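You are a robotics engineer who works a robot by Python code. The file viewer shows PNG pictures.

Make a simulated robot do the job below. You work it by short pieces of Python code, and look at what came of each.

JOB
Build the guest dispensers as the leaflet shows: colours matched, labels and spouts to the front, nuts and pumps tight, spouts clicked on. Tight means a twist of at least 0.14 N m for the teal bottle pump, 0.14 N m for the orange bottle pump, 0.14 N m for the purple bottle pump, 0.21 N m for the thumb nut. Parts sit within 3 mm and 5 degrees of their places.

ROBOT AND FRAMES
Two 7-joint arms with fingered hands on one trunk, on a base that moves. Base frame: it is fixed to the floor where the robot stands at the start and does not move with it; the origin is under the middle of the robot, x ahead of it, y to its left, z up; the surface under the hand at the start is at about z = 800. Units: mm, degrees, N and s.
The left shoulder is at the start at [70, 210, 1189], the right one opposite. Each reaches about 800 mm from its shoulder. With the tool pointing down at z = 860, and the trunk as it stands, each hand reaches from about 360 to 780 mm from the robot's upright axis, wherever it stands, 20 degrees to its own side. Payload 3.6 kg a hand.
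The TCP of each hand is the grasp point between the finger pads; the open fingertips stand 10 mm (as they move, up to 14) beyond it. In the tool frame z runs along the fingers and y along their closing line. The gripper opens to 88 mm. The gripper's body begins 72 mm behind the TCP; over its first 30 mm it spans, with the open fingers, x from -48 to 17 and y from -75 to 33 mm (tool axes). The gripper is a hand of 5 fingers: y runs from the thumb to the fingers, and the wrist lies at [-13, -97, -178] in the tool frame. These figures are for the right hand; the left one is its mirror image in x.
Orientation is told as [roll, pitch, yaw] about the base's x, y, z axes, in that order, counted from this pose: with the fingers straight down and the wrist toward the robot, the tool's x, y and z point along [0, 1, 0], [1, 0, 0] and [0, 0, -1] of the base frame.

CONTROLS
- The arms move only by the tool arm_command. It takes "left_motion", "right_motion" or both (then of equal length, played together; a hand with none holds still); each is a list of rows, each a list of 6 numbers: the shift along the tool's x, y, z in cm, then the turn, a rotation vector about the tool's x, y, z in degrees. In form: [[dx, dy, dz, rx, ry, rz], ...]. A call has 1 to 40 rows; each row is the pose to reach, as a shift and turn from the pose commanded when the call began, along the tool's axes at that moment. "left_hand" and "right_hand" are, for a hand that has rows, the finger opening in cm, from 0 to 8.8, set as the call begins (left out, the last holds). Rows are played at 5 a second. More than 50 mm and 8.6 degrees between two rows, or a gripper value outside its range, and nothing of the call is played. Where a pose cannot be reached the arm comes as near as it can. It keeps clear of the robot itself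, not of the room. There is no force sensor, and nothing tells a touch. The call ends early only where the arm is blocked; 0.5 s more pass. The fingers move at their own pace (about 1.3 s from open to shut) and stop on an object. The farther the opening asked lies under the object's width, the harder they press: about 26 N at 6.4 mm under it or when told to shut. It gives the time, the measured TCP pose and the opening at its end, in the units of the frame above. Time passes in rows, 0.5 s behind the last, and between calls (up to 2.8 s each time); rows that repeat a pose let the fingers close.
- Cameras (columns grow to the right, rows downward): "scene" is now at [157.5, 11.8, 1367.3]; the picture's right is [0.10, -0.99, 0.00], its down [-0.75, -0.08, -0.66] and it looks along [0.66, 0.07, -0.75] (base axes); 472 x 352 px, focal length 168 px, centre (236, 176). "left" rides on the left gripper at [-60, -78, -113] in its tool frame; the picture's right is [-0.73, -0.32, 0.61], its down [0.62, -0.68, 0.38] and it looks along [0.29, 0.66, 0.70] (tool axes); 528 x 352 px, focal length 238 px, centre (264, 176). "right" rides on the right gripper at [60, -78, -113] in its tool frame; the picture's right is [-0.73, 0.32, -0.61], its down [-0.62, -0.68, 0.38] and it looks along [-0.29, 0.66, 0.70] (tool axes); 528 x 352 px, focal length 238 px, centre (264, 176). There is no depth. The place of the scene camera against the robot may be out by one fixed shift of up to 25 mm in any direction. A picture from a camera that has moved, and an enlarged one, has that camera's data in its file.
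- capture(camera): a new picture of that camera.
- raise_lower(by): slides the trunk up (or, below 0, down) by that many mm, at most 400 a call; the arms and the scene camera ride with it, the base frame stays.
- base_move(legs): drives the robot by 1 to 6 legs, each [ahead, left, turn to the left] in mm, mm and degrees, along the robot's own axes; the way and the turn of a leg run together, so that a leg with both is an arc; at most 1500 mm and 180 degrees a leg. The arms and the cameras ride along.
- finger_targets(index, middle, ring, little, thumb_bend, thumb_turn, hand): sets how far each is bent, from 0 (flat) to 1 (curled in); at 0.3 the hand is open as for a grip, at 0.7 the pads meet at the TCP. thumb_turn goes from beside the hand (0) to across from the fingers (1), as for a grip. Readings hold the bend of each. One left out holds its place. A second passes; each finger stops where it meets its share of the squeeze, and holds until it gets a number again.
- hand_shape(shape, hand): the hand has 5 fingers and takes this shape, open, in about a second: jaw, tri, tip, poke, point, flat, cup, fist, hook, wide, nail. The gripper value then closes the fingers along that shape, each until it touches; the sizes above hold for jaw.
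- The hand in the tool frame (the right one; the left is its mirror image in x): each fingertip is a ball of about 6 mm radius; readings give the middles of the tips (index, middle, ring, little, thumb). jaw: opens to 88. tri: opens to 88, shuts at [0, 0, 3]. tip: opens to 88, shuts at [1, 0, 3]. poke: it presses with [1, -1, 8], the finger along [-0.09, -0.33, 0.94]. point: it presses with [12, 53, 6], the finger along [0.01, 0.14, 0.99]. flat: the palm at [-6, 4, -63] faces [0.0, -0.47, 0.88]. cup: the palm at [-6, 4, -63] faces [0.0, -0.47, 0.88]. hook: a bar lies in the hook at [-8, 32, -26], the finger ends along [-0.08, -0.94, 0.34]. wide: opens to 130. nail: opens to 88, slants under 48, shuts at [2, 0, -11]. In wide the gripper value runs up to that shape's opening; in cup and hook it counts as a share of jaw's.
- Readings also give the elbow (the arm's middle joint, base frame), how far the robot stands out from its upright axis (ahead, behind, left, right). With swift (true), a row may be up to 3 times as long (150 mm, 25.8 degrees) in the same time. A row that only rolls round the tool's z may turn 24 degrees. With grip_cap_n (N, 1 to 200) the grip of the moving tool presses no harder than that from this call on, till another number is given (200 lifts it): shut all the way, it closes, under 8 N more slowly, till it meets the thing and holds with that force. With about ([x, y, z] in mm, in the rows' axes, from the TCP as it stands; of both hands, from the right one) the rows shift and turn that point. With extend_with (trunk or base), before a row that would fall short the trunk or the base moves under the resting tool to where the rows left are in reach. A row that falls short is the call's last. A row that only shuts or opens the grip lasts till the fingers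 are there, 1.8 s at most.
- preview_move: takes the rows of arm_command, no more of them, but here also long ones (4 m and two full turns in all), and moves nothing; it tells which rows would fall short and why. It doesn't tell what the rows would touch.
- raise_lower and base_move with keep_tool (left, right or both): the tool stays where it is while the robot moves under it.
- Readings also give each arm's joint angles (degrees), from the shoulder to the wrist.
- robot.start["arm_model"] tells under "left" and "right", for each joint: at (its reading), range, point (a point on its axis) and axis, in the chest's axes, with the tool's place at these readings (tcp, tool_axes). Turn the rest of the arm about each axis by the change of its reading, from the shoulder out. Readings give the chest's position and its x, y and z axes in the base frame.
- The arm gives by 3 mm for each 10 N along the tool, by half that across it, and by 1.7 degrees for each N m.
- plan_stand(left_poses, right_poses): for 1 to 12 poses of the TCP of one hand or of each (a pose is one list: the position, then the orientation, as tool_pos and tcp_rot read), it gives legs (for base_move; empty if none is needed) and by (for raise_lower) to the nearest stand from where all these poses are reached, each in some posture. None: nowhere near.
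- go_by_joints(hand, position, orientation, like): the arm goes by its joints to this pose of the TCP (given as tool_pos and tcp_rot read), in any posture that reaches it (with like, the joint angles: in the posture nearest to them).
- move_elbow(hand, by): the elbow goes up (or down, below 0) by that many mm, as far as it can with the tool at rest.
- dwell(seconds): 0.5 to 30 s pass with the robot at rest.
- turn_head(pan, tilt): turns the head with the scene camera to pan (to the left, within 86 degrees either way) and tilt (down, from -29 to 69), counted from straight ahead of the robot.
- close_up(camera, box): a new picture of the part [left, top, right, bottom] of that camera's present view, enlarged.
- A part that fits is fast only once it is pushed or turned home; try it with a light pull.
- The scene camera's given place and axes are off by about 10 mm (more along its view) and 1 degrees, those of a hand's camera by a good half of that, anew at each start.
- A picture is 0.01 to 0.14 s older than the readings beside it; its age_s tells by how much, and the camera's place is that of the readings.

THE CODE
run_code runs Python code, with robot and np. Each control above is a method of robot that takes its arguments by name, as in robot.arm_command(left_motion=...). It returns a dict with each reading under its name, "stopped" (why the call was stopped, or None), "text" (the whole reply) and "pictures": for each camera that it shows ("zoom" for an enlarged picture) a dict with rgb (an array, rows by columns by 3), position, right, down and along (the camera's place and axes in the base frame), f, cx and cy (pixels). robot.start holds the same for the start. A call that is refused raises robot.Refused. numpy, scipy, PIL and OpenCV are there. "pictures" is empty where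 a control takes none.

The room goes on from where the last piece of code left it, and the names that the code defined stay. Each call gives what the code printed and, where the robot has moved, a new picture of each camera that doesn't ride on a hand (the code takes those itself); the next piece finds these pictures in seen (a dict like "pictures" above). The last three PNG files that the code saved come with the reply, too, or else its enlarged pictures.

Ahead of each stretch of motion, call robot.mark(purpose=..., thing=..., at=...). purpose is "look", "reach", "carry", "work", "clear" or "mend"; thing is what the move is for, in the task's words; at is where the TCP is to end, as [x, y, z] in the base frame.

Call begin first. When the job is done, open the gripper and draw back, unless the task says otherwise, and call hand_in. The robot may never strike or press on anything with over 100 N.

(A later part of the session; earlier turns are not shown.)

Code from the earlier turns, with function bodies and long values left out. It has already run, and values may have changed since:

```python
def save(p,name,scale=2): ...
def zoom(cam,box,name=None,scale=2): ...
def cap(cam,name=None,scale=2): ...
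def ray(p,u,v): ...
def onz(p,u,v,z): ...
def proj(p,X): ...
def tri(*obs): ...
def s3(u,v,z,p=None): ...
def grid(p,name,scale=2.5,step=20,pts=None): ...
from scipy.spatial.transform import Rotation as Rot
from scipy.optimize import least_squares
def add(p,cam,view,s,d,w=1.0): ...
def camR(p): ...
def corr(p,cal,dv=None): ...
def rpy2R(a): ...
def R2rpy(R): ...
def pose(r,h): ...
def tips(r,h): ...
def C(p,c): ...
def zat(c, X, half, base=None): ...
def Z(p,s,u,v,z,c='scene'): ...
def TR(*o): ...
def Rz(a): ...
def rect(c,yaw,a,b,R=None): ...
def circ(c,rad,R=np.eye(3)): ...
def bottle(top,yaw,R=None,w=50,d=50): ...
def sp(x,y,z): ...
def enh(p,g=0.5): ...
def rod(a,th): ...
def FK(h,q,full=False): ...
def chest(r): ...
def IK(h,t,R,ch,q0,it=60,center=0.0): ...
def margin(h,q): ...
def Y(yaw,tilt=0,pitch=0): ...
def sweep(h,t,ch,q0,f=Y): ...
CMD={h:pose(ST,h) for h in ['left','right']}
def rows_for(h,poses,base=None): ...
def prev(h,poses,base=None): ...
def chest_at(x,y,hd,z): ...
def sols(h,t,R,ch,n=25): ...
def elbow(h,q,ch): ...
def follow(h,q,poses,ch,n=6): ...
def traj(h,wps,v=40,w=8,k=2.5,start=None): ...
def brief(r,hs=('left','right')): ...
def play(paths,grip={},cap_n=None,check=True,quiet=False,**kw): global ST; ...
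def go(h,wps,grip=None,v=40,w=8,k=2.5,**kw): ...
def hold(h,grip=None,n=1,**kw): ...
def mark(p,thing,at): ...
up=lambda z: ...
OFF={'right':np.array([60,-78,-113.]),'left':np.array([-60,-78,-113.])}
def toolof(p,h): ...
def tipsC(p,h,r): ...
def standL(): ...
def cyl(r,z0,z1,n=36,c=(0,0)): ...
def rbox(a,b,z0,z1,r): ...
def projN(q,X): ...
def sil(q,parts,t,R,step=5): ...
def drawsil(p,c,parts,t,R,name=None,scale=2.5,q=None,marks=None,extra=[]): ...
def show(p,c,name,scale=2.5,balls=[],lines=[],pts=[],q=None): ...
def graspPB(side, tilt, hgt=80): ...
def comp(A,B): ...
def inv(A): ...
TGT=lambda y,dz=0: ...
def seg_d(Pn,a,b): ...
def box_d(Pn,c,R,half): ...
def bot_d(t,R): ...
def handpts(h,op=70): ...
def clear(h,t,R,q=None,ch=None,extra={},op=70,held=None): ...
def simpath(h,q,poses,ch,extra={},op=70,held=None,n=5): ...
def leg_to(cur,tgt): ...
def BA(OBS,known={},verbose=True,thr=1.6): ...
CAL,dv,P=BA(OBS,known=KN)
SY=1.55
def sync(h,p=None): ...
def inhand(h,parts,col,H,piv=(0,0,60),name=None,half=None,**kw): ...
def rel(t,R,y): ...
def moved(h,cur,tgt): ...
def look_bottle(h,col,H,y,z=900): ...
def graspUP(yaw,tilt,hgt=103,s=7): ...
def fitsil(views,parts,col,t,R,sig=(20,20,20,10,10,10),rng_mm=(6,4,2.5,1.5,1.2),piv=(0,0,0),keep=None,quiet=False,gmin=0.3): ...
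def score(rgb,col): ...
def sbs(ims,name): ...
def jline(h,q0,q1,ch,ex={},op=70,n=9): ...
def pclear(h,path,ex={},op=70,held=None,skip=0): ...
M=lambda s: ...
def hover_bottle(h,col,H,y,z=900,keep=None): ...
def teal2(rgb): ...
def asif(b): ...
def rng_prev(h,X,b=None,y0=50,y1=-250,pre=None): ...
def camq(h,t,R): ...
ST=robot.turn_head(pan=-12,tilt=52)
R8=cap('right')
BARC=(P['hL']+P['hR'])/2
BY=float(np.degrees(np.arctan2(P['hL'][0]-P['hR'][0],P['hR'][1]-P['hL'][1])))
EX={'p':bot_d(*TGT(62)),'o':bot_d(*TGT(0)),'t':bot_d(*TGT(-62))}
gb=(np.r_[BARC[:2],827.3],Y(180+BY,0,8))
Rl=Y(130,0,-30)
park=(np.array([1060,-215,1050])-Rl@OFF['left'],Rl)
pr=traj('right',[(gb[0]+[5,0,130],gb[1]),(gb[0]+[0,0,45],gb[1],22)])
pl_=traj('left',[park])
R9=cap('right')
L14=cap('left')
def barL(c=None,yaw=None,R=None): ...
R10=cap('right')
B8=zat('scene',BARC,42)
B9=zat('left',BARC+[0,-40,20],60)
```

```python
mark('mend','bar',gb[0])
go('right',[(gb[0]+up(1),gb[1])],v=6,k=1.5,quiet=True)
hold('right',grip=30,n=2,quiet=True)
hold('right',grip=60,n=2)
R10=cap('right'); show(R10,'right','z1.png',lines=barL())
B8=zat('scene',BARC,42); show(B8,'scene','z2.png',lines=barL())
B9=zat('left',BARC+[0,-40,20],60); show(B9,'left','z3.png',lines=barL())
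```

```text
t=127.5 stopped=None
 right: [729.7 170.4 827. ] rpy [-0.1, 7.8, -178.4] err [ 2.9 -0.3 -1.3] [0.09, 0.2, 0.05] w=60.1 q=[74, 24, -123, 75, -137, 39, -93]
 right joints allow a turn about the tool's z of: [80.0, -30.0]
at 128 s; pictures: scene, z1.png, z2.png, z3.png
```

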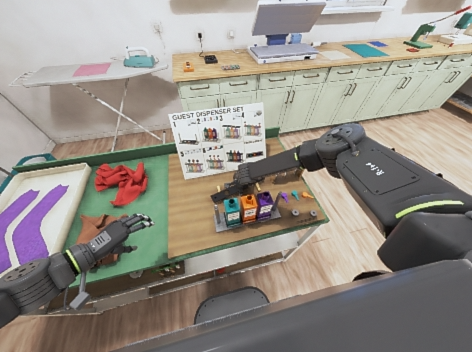

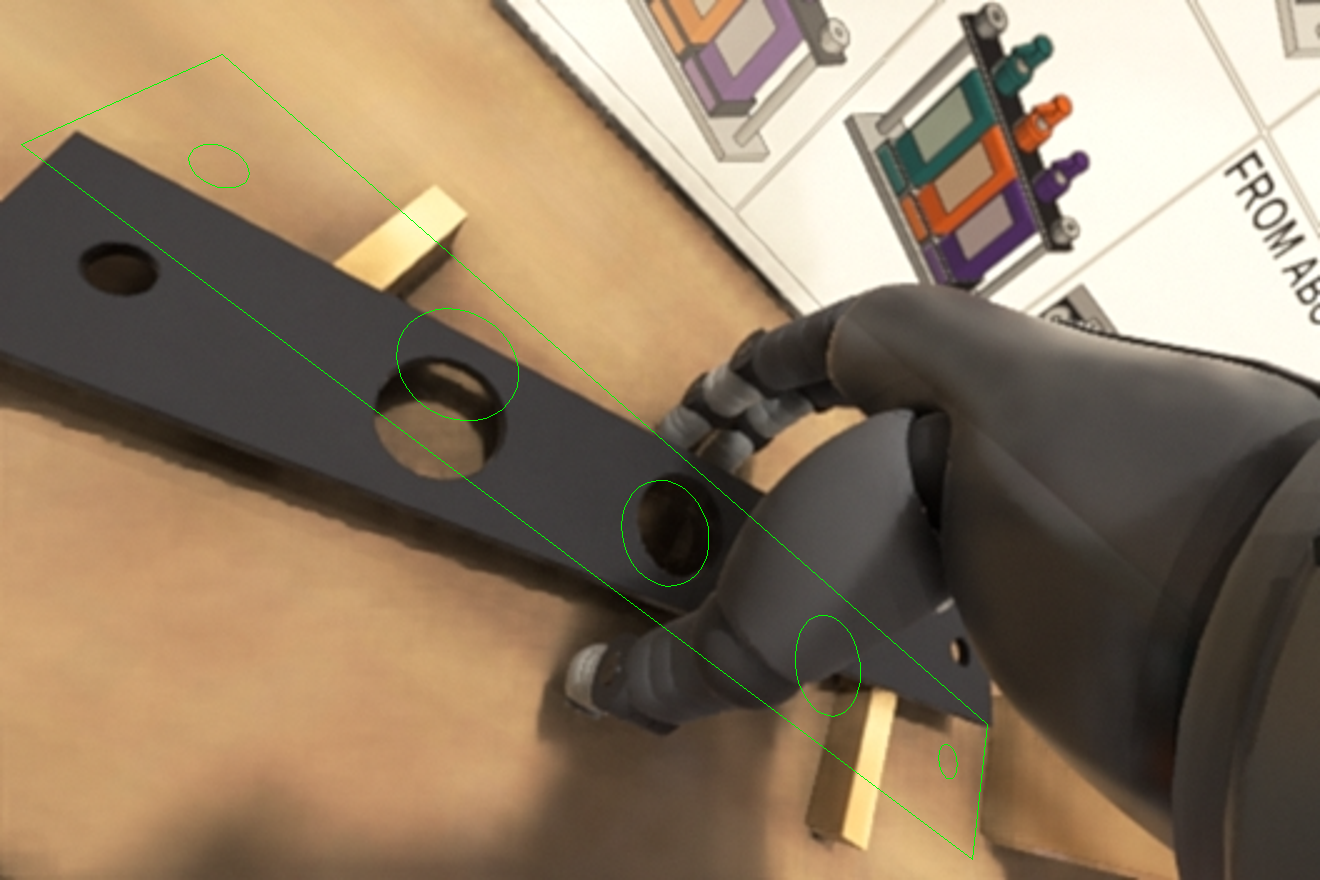

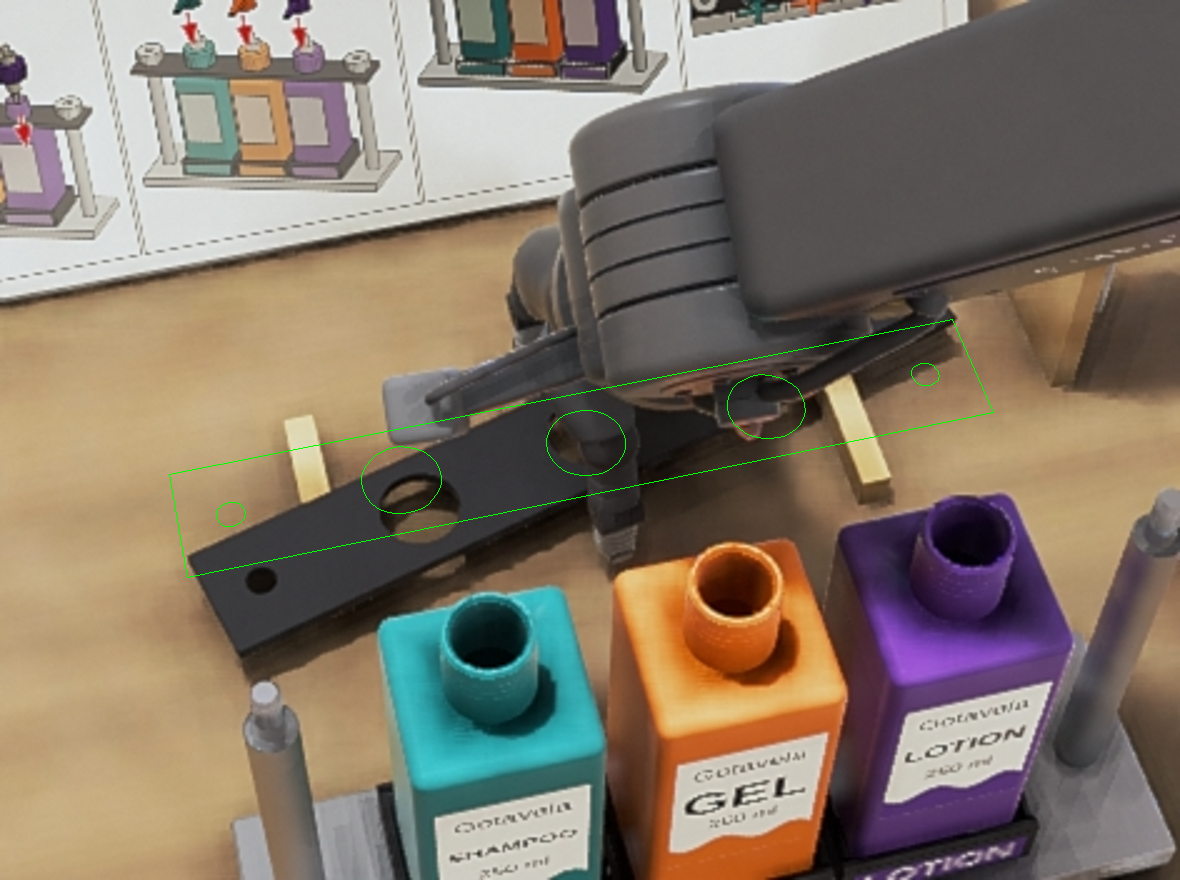

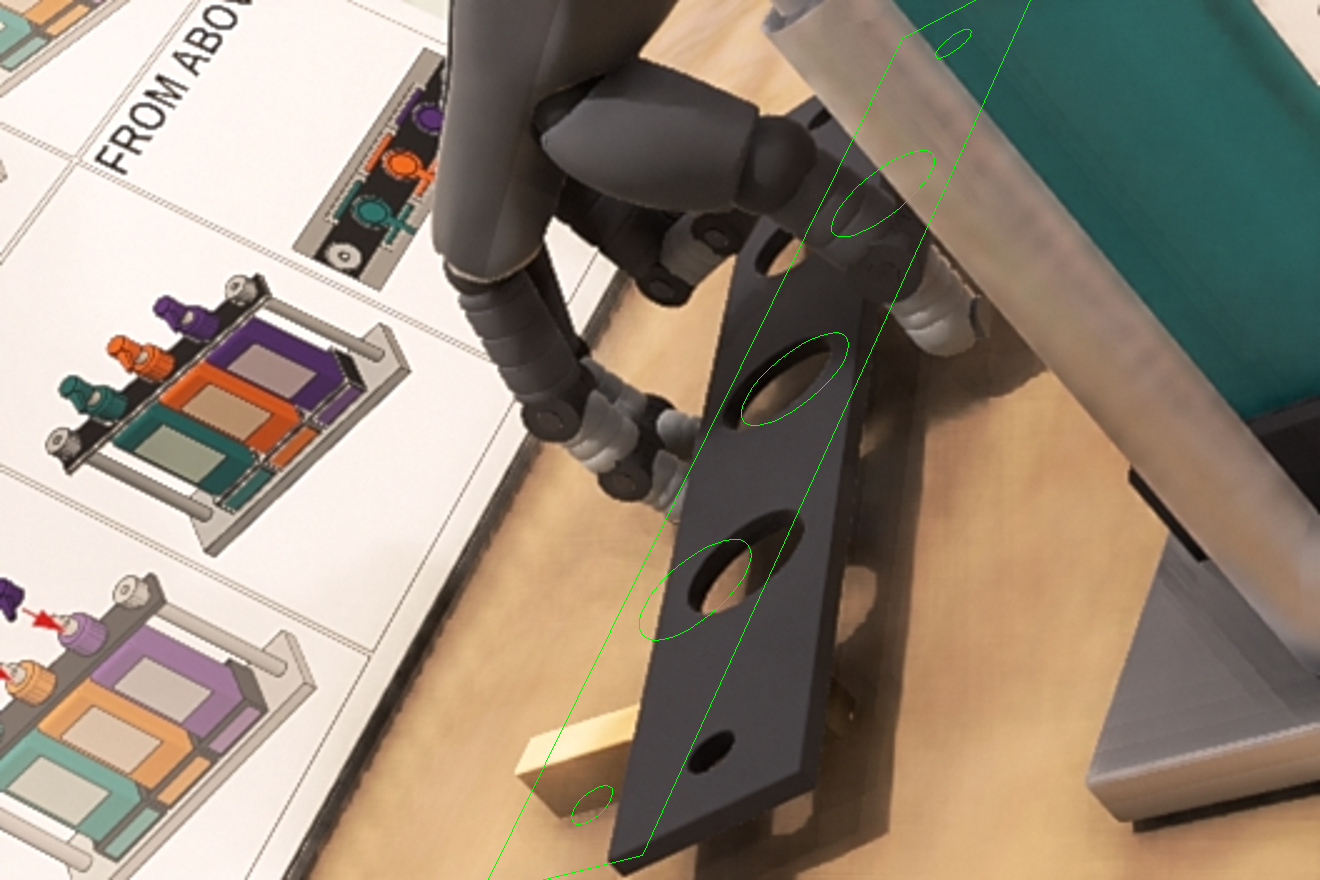

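```python
def fitpts(obs,model,t,R,sig=(20,20,20,20,20,20)):
    t0,R0_=np.array(t,float),R
    def T(x): return t0+x[:3],Rot.from_rotvec(np.radians(x[3:])).as_matrix()@R0_
    def res(x):
        t,R=T(x); return np.concatenate([((proj(q,t+R@np.array(model[k],float))*s-uv)/s*w) for q,s,d,w in obs for k,uv in d.items()]+[x/np.array(sig)])
    s=least_squares(res,np.zeros(6)); t,R=T(s.x); print('res',np.round(s.fun[:-6],1).tolist()); print('pose',t,Rot.from_matrix(R).as_euler('xyz',degrees=True).round(2).tolist()); return t,R
BM=dict(hL=(0,-118,0),h1=(0,-62,0),h2=(0,0,0),h3=(0,62,0),hR=(0,118,0),BL=(-20,-135,0),FL=(20,-135,0),BR=(-20,135,0),FR=(20,135,0))
BP=fitpts([(C(R10,'right'),2.5,dict(hL=(119,268),h1=(440,418),h2=(678,524),hR=(962,651),BL=(76,131)),1),(C(B8,'scene'),2.5,dict(hL=(261,580),h1=(420,509),BL=(188,559),FL=(240,652)),1),(C(B9,'left'),2.5,dict(hL=(711,751),h1=(745,562),h2=(781,380),BL=(607,860),FL=(797,768)),.4)],BM,BARC,Rz(14))
def boxL(c,R,half):
    a=rect(np.array(c)+R[:,2]*half[2],0,2*half[0],2*half[1],R); b=rect(np.array(c)-R[:,2]*half[2],0,2*half[0],2*half[1],R); return [a,b]+[[a[i],b[i]] for i in range(4)]
q=C(R10,'right'); q0=R10; Rc=camR(R10); cc=np.array(R10['position'])
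Ls=boxL(cc-Rc[:,2]*10,Rc,(13,13,10))
show(zat('scene',cc,25),'scene','z1.png',lines=Ls); show(zat('left',cc+[10,30,10],60),'left','z2.png',lines=Ls)
```

```text
res [-0.0, -0.2, 0.2, -1.4, 0.4, -0.2, -0.5, 0.5, -0.1, 0.1, 0.4, 0.4, 0.2, -0.2, -0.2, -0.9, -0.6, 0.0, 0.9, -0.2, 0.8, -0.7, 0.0, -0.2, 1.0, 0.3, 0.9, -0.3]
pose [723.  172.2 831.2] [0.19, -1.96, 16.63]
at 128 s; pictures: z1.png, z2.png
```

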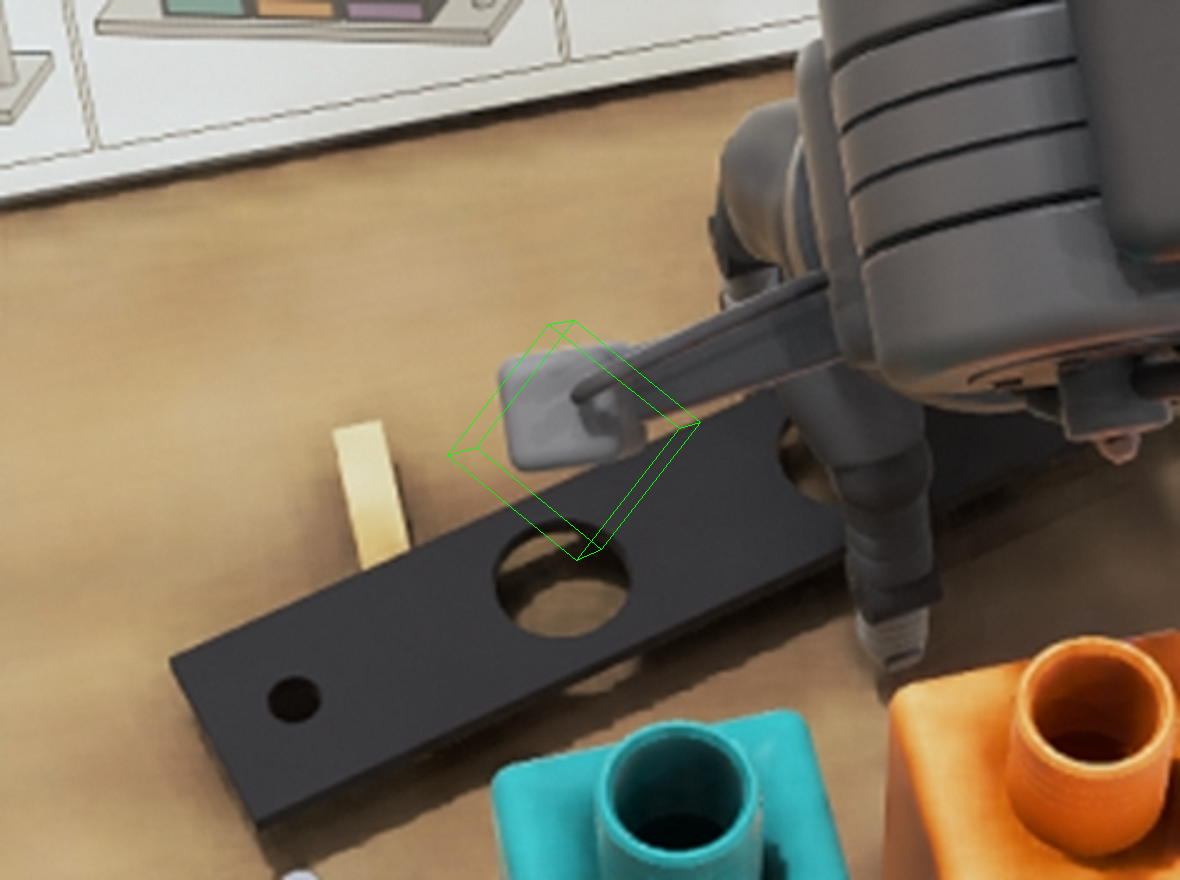

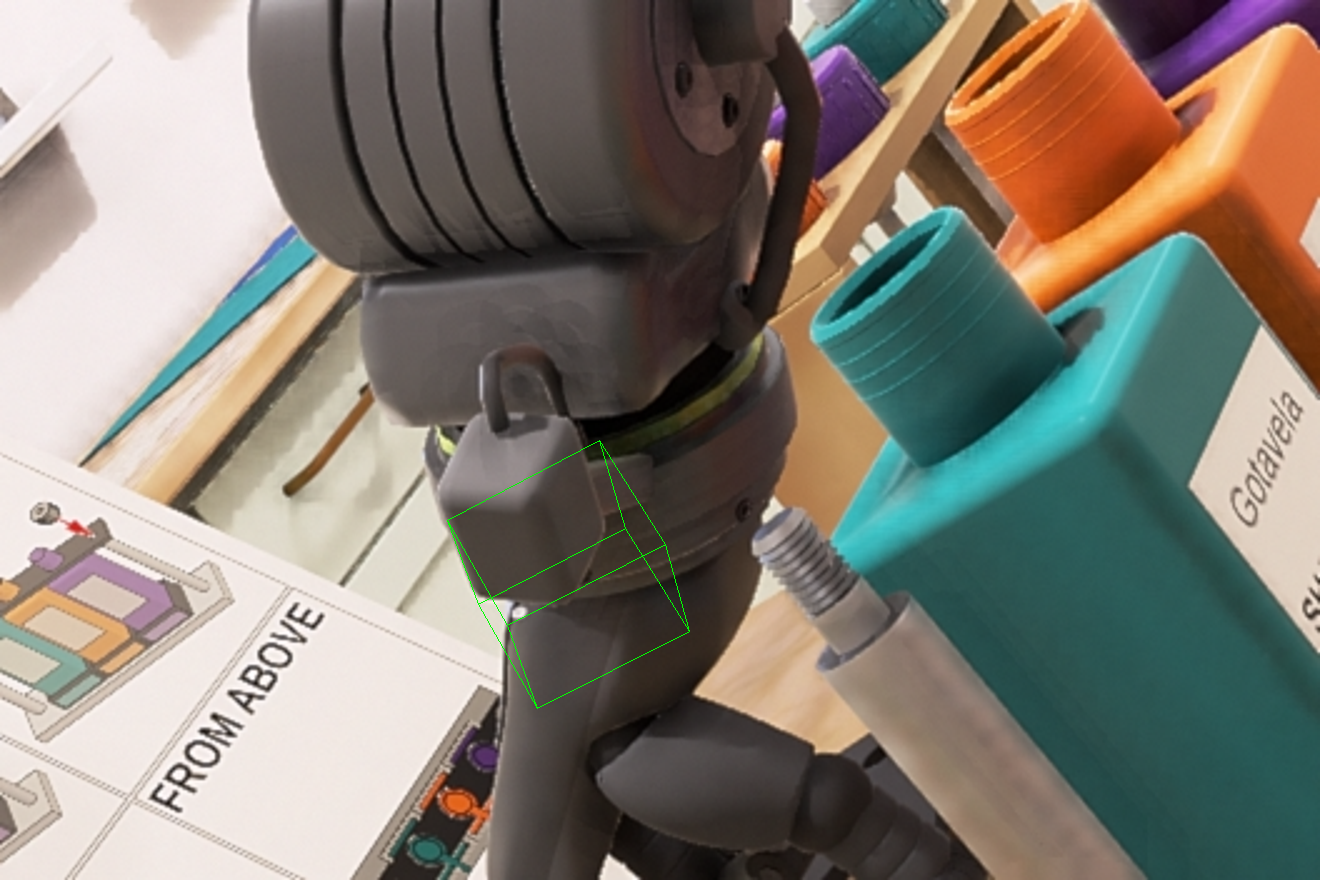

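```python
cz=zat('scene',cc,25); lz=zat('left',cc+[10,30,10],60)
X=TR((cz,'scene',2.5,570,408),(lz,'left',2.5,522,505)); T=toolof(R10,'right'); hc=T[1].T@(X[0]-T[0]); print(X,hc)
ch=chest(ST)
for yw in (190,196):
    g=(np.r_[BP[0][:2],831.1],Y(yw)); q,e=IK('right',*g,ch,ST['right_joint angles']); p_,R_,Ps,As=FK('right',q,True)
    Pw=ch[0]+Ps@ch[1].T; Aw=As@ch[1].T; W=g[0]+g[1]@[-13,-97,-178]
    def ring(c,a,r):
        u=np.cross(a,[0,0,1.]);u/=np.linalg.norm(u);v=np.cross(a,u); return np.array([c+r*(u*np.cos(t)+v*np.sin(t)) for t in np.linspace(0,6.28,24)])
    parts={'cam':(g[0]+g[1]@hc)[None],'J6':np.r_[ring(W+Aw[5]*34,Aw[5],36),ring(W-Aw[5]*34,Aw[5],36),[W+Aw[5]*50,W-Aw[5]*50]],'flange':np.concatenate([ring(g[0]+g[1]@(np.array([-13,-97,-178])+s*np.array([0,.605,.796])),g[1]@[0,.605,.796],36) for s in (40,60,80)])}
    print(yw,{k:round(min(f(v).min() for f in EX.values())) for k,v in parts.items()},np.round(Aw[5],2))
print(proj(C(lz,'left'),T[0]+T[1]@[-13,-97,-178])*2.5)
```

```text
(array([799.5, 108.7, 971.2]), [0.2, 0.2]) [  64.1  -89.7 -133.1]
190 {'cam': 29, 'J6': 16, 'flange': 23} [ 0.8  0.2 -0.6]
196 {'cam': 26, 'J6': 11, 'flange': 26} [ 0.8  0.2 -0.6]
[523.5  43.4]
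at 128 s; pictures: 299_zoom.png, 301_zoom.png
```

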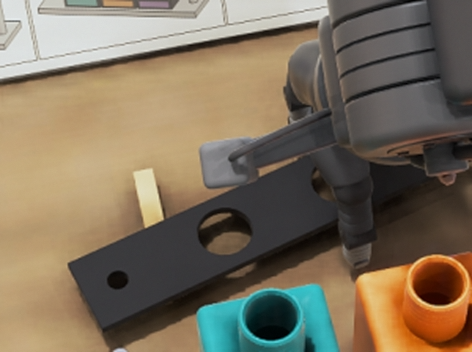

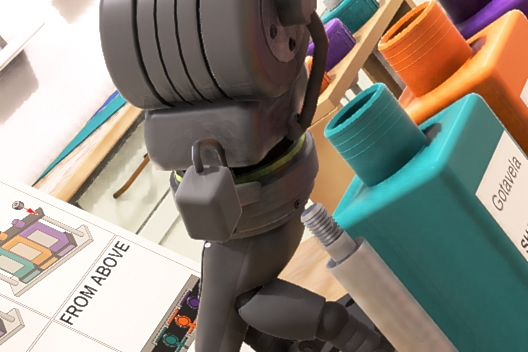

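```python
sync('right',R10)
gb=(np.r_[BP[0][:2],831.2],Y(194.5,0,0.7))
go('right',[(gb[0],gb[1])],v=5,w=3,k=1.5)
print(tips(ST,'right')[[0,1,4]],toolof(cap('right'),'right')[0])
R11=cap('right'); show(R11,'right','z1.png',lines=barL(BP[0],R=BP[1]),balls=[(x,5) for x in tips(ST,'right')])
B9=zat('left',BARC+[0,0,10],45); show(B9,'left','z2.png',lines=barL(BP[0],R=BP[1]),balls=[(x,5) for x in tips(ST,'right')])
show(zat('left',cc+[30,30,10],60),'left','z3.png')
```

```text
t=129.3 stopped=None
 right: [721.9 172.6 830. ] rpy [0.0, 0.8, -165.7] err [-1.1  0.4 -1.2] [0.02, -0.1, -0.2] w=60.1 q=[73, 28, -122, 78, -152, 31, -93]
 right joints allow a turn about the tool's z of: [100.0, -50.0]
[[689.2 157.4 826.1]
 [685.2 171.7 826.2]
 [758.3 181.7 827.2]] [720.8 172.6 831. ]
at 129 s; pictures: scene, z1.png, z2.png, z3.png
```

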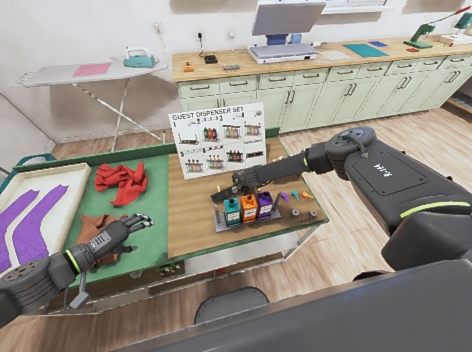

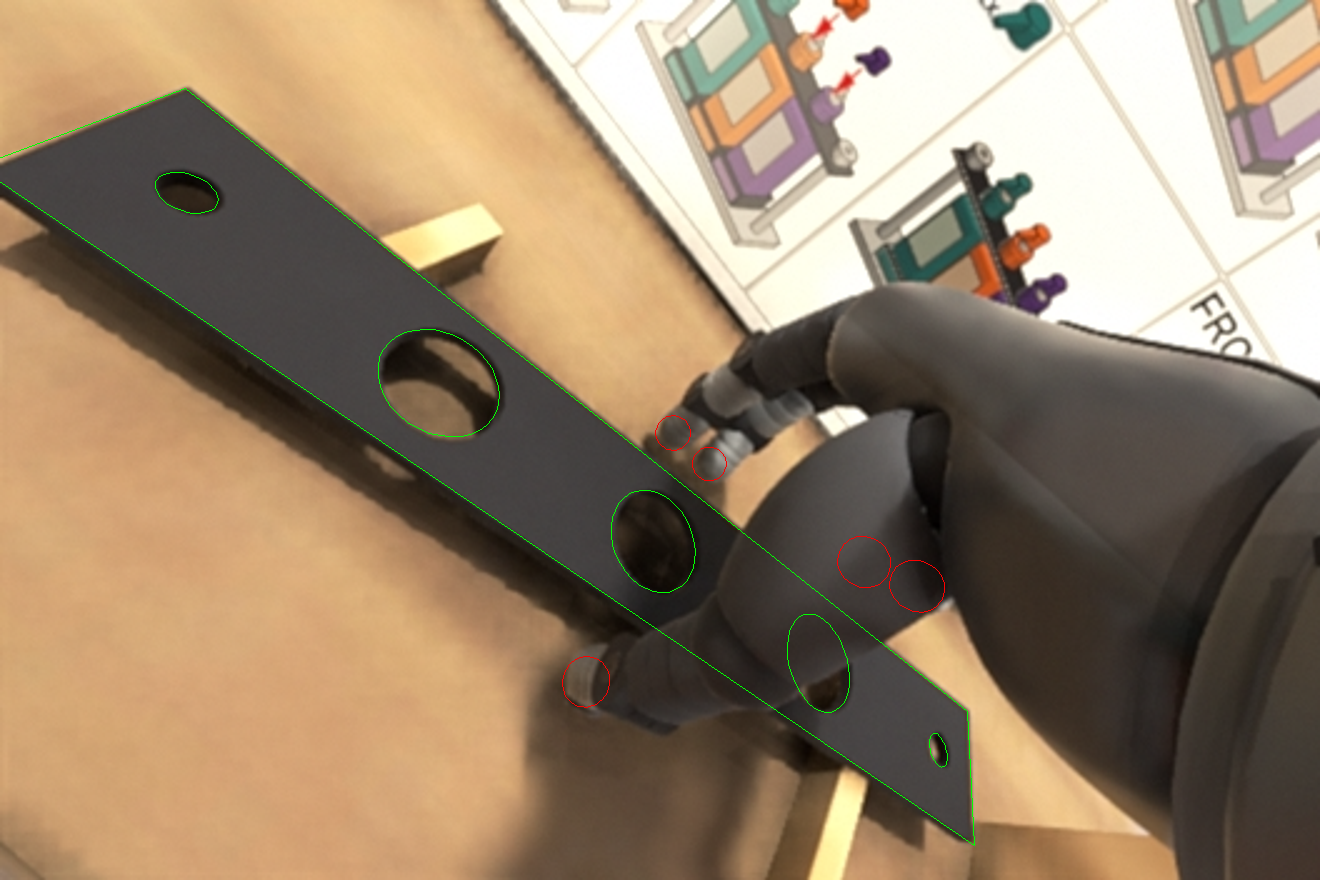

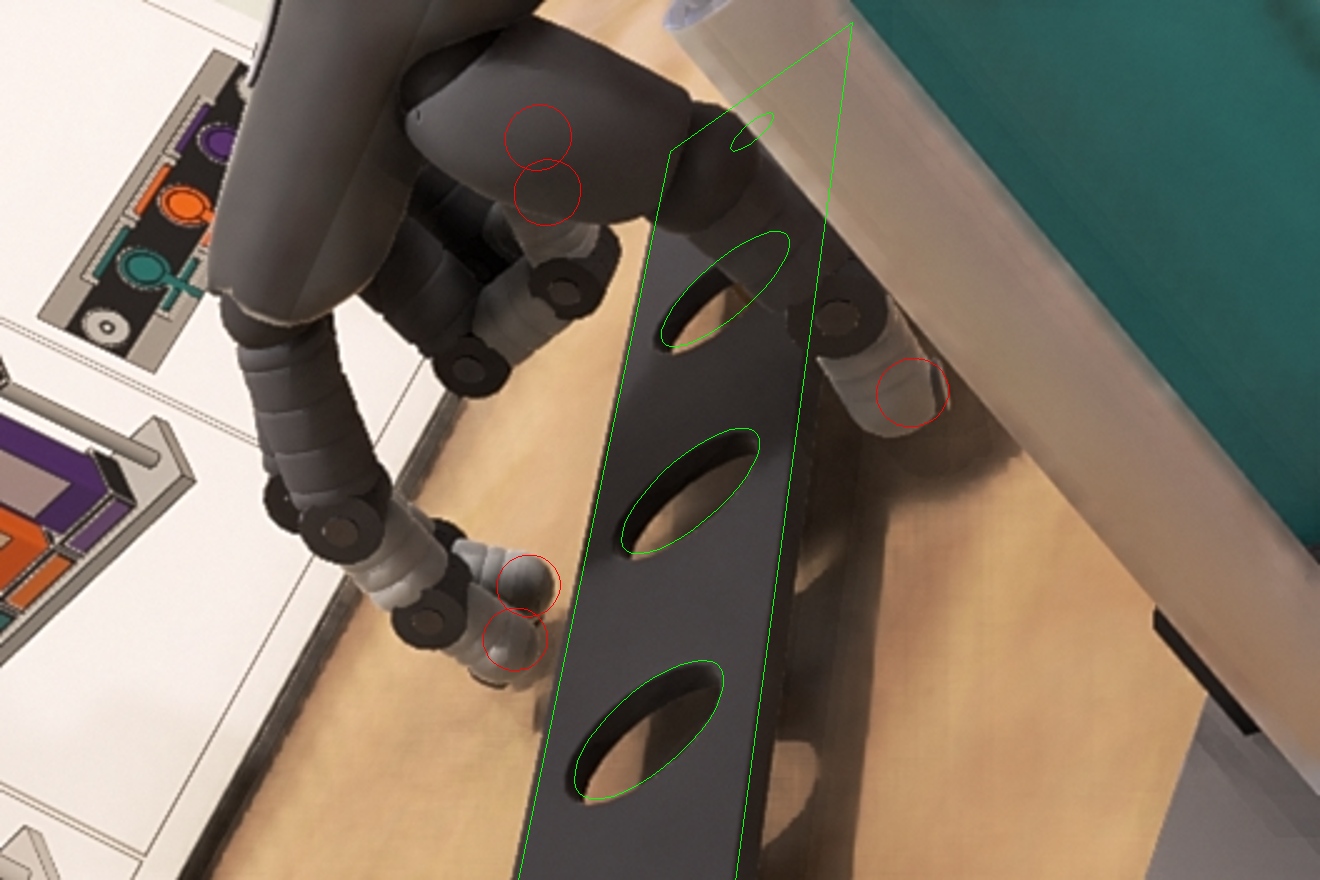

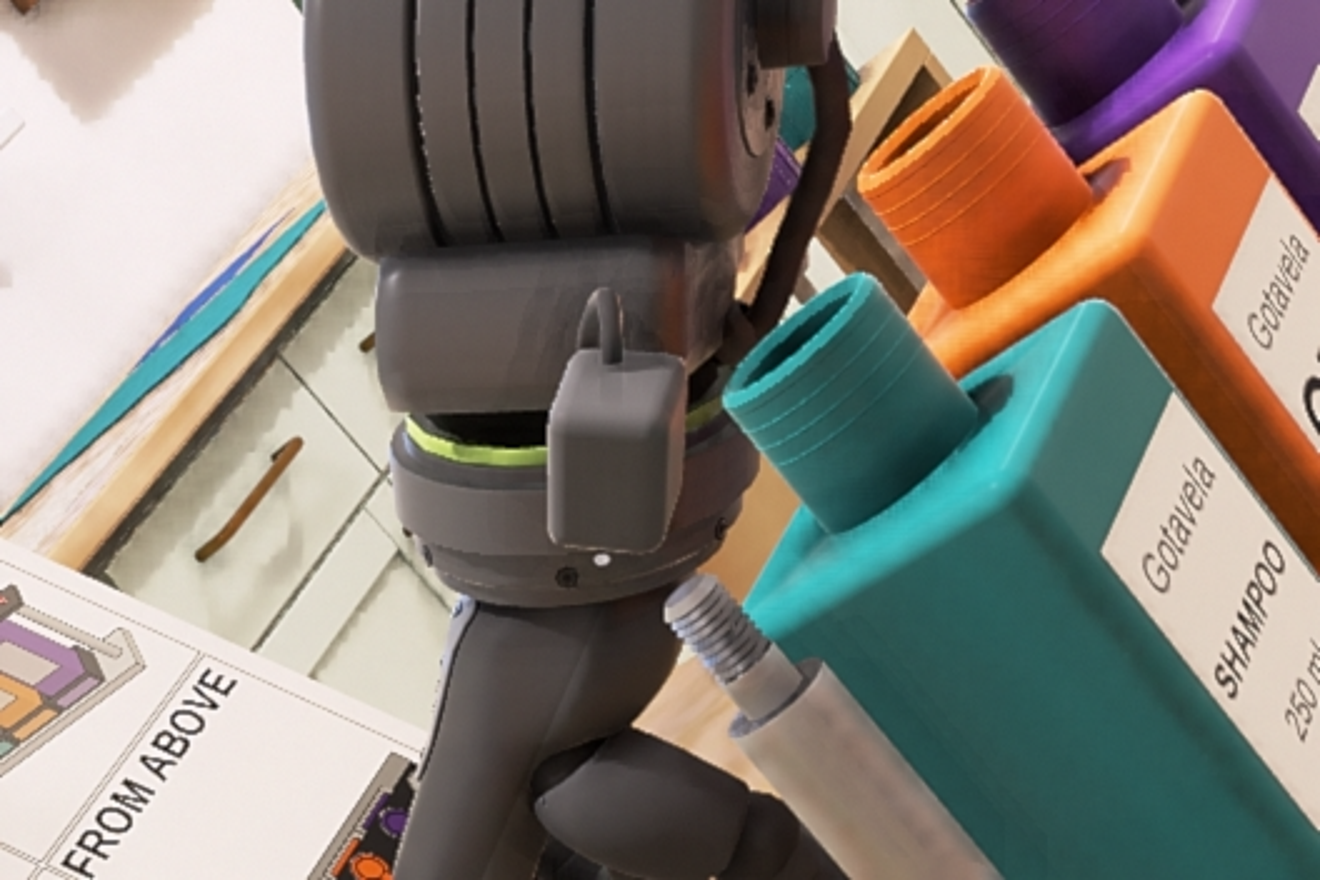

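```python
g2=(CMD['right'][0]+[1.8,0.2,2.0],Y(195.2,0,0))
play({'right':[g2]*2},quiet=True)
print(tips(ST,'right')[[0,1,4]],toolof(cap('right'),'right')[0])
play({'right':[g2]*4},{'right':0},cap_n=10,quiet=True); print(ST['right_fingertips'],ST['right_gripper_width'])
B9=zat('left',BARC+[0,0,10],45); show(B9,'left','z2.png',lines=barL(BP[0],R=BP[1]),balls=[(x,5) for x in tips(ST,'right')])
R11=cap('right'); show(R11,'right','z1.png',lines=barL(BP[0],R=BP[1]),balls=[(x,5) for x in tips(ST,'right')])
```

```text
[[691.3 156.8 828.3]
 [687.2 171.1 828.4]
 [760.2 182.  828.4]] [723.6 173.  833.8]
[[6.7, 21.8, 2.9], [-7.7, 22.2, 2.1], [-20.7, -6.3, -51.0], [-30.4, -4.7, -56.5], [0.7, -25.5, 2.1]] 35.2
at 132 s; pictures: scene, z2.png, z1.png
```

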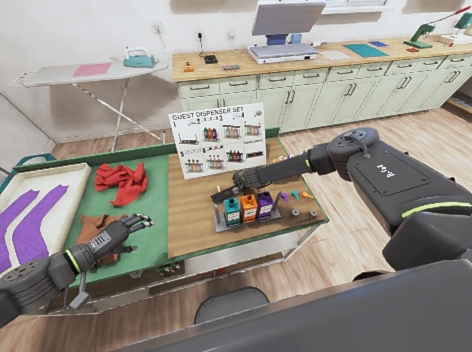

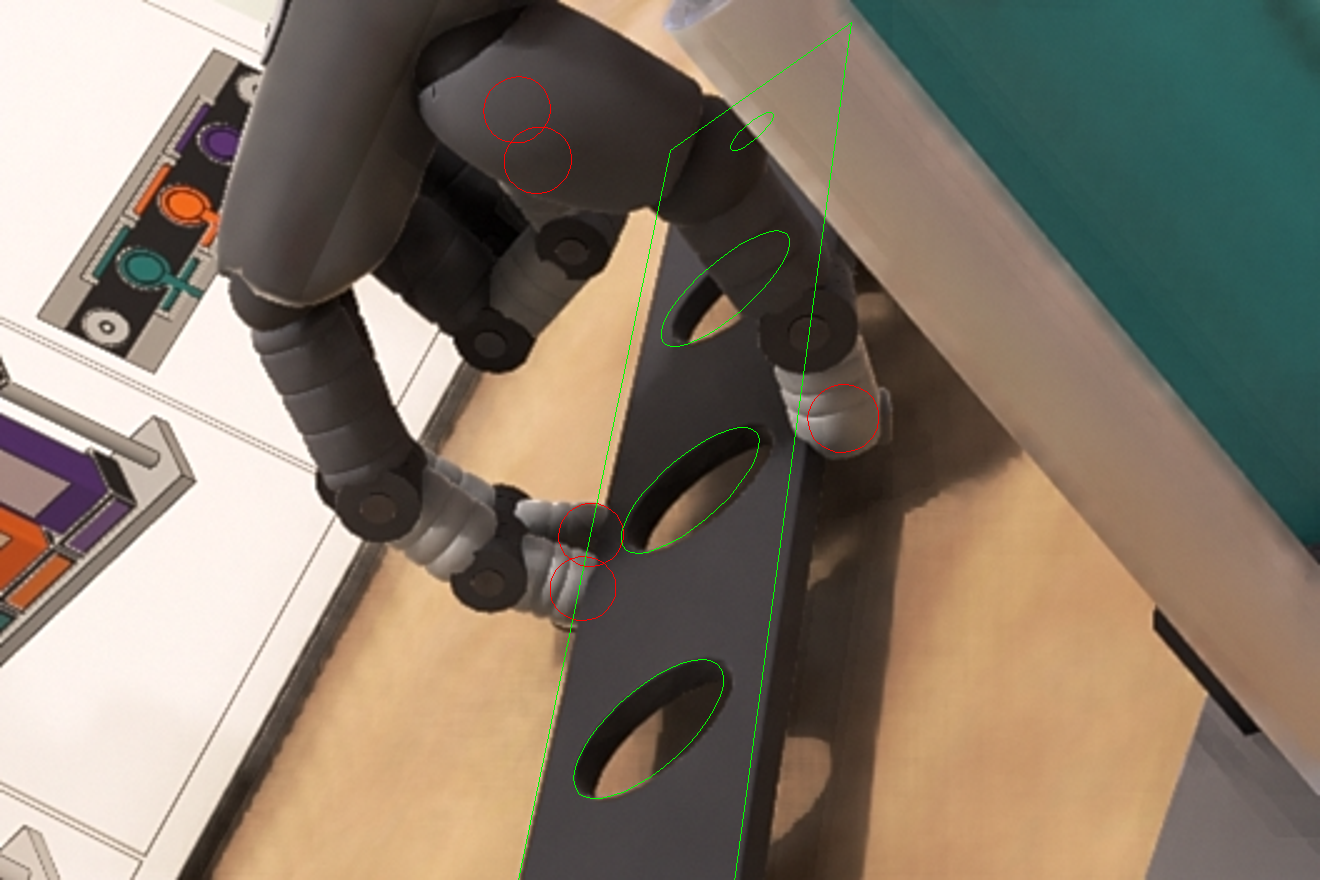

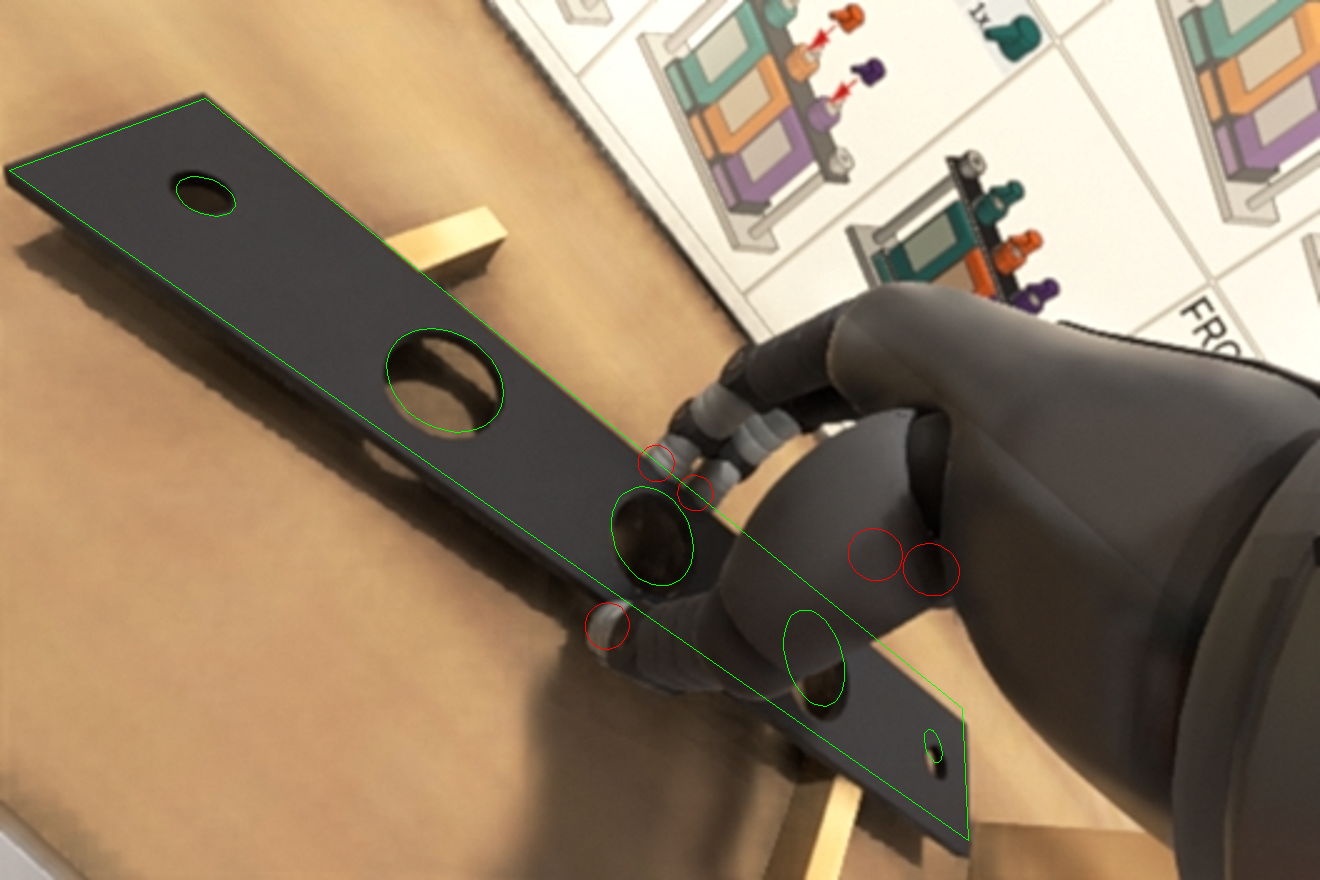

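```python
mark('carry','bar',sp(0,0,950))
go('right',[(g2[0]+[-2,0,20],g2[1])],v=8,k=1.5); print(ST['right_fingertips'])
R12=cap('right'); BPg=comp(toolof(R12,'right'),comp(inv(toolof(R11,'right')),BP))
show(R12,'right','z1.png',lines=barL(BPg[0],R=BPg[1]))
B9=zat('left',BARC+[0,0,20],45); show(B9,'left','z2.png',lines=barL(BPg[0],R=BPg[1]))
```

```text
t=133.8 stopped=None
 right: [721.9 172.7 853.5] rpy [0.2, 0.0, -165.1] err [-0.9  0.3  0.3] [-0.19, -0.05, -0.3] w=34.0 q=[75, 30, -122, 83, -152, 33, -94]
 right joints allow a turn about the tool's z of: [110.0, -50.0]
[[7.7, 22.4, 2.3], [-7.7, 22.2, 2.1], [-20.5, -4.4, -54.9], [-31.0, -4.2, -59.0], [1.2, -25.3, 1.8]]
at 134 s; pictures: scene, z1.png, z2.png
```

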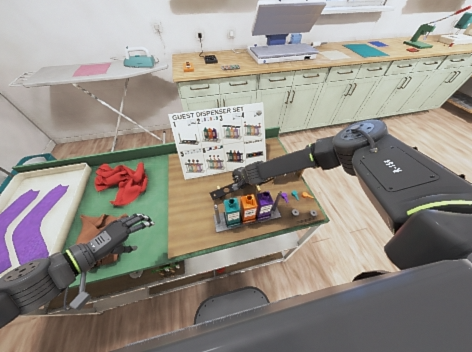

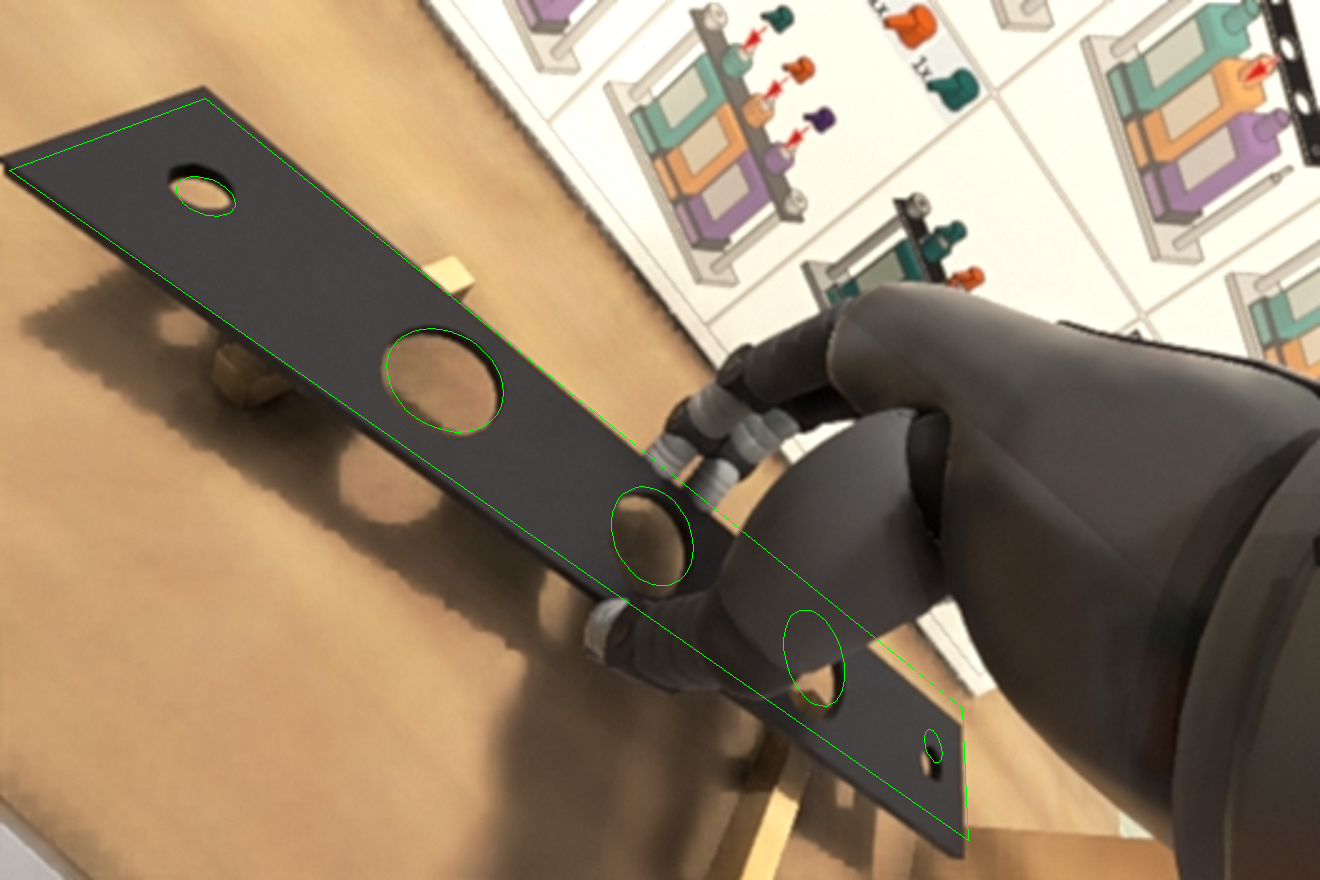

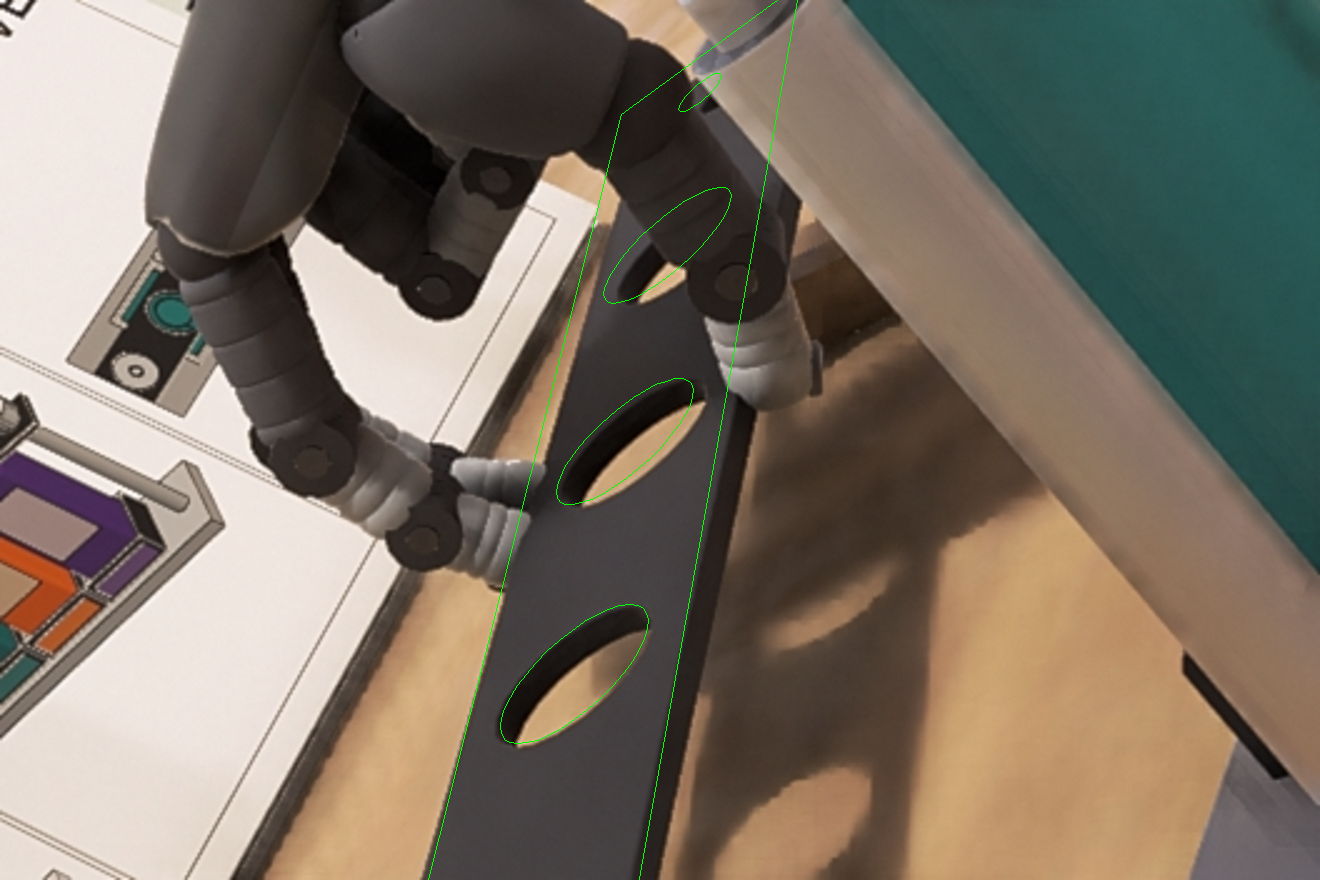

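```python
BP2=fitpts([(C(R12,'right'),2.5,dict(hL=(201,187),h1=(442,382),h2=(650,542),hR=(932,763),BL=(204,85),BR=(961,728),FR=(963,857)),1)],BM,*BPg,sig=(3,3,3,3,3,3))
Hb=comp(inv(toolof(R12,'right')),BP2); Gb=inv(Hb)
BT_=lambda z:(sp(0,0,z),Rz(SY))
hov=comp(BT_(981),Gb); t,R=CMD['right']; print(hov[0],R2rpy(hov[1]))
go('right',[(t+[0,0,70],Rz(-6)@R,20),(np.r_[740,172,1000],hov[1],25),(hov[0]+[-15,0,16],hov[1],25),(hov[0],hov[1],8)],w=3)
print(ST['right_fingertips'])
R13=cap('right'); BPg=comp(toolof(R13,'right'),Hb)
NK=lambda:[circ(sp(0,y,968.3),11.7) for y in (-62,0,62)]+[circ(sp(0,y,961.5),4) for y in (-118,118)]
show(R13,'right','z1.png',lines=barL(BPg[0],R=BPg[1])+NK())
B10=zat('scene',sp(0,0,970),52); show(B10,'scene','z2.png',lines=barL(BPg[0],R=BPg[1])+NK())
B11=zat('left',sp(0,-30,970),75); show(B11,'left','z3.png',lines=barL(BPg[0],R=BPg[1])+NK())
```

```text
res [-0.1, 0.3, 0.8, -1.0, 0.2, 0.1, -0.7, -0.1, -0.4, 0.4, 0.2, -1.3, -0.1, 1.3]
pose [724.5 172.5 853.3] [-0.49, -0.19, 15.54]
[864.1 175.4 982.5] [  -0.3   -0.3 -179.1]
t=137.6 stopped=None
 right: [863.2 175.9 980.9] rpy [-0.3, -0.3, -179.3] err [-0.9  0.5 -1.6] [0.02, 0.05, -0.19] w=34.0 q=[88, 45, -122, 131, -154, 73, -74]
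 right joints allow a turn about the tool's z of: [270.0, -60.0]
[[7.7, 22.4, 2.3], [-7.7, 22.2, 2.1], [-20.5, -4.4, -54.9], [-31.0, -4.2, -59.0], [1.2, -25.3, 1.8]]
at 138 s; pictures: scene, z1.png, z2.png, z3.png
```

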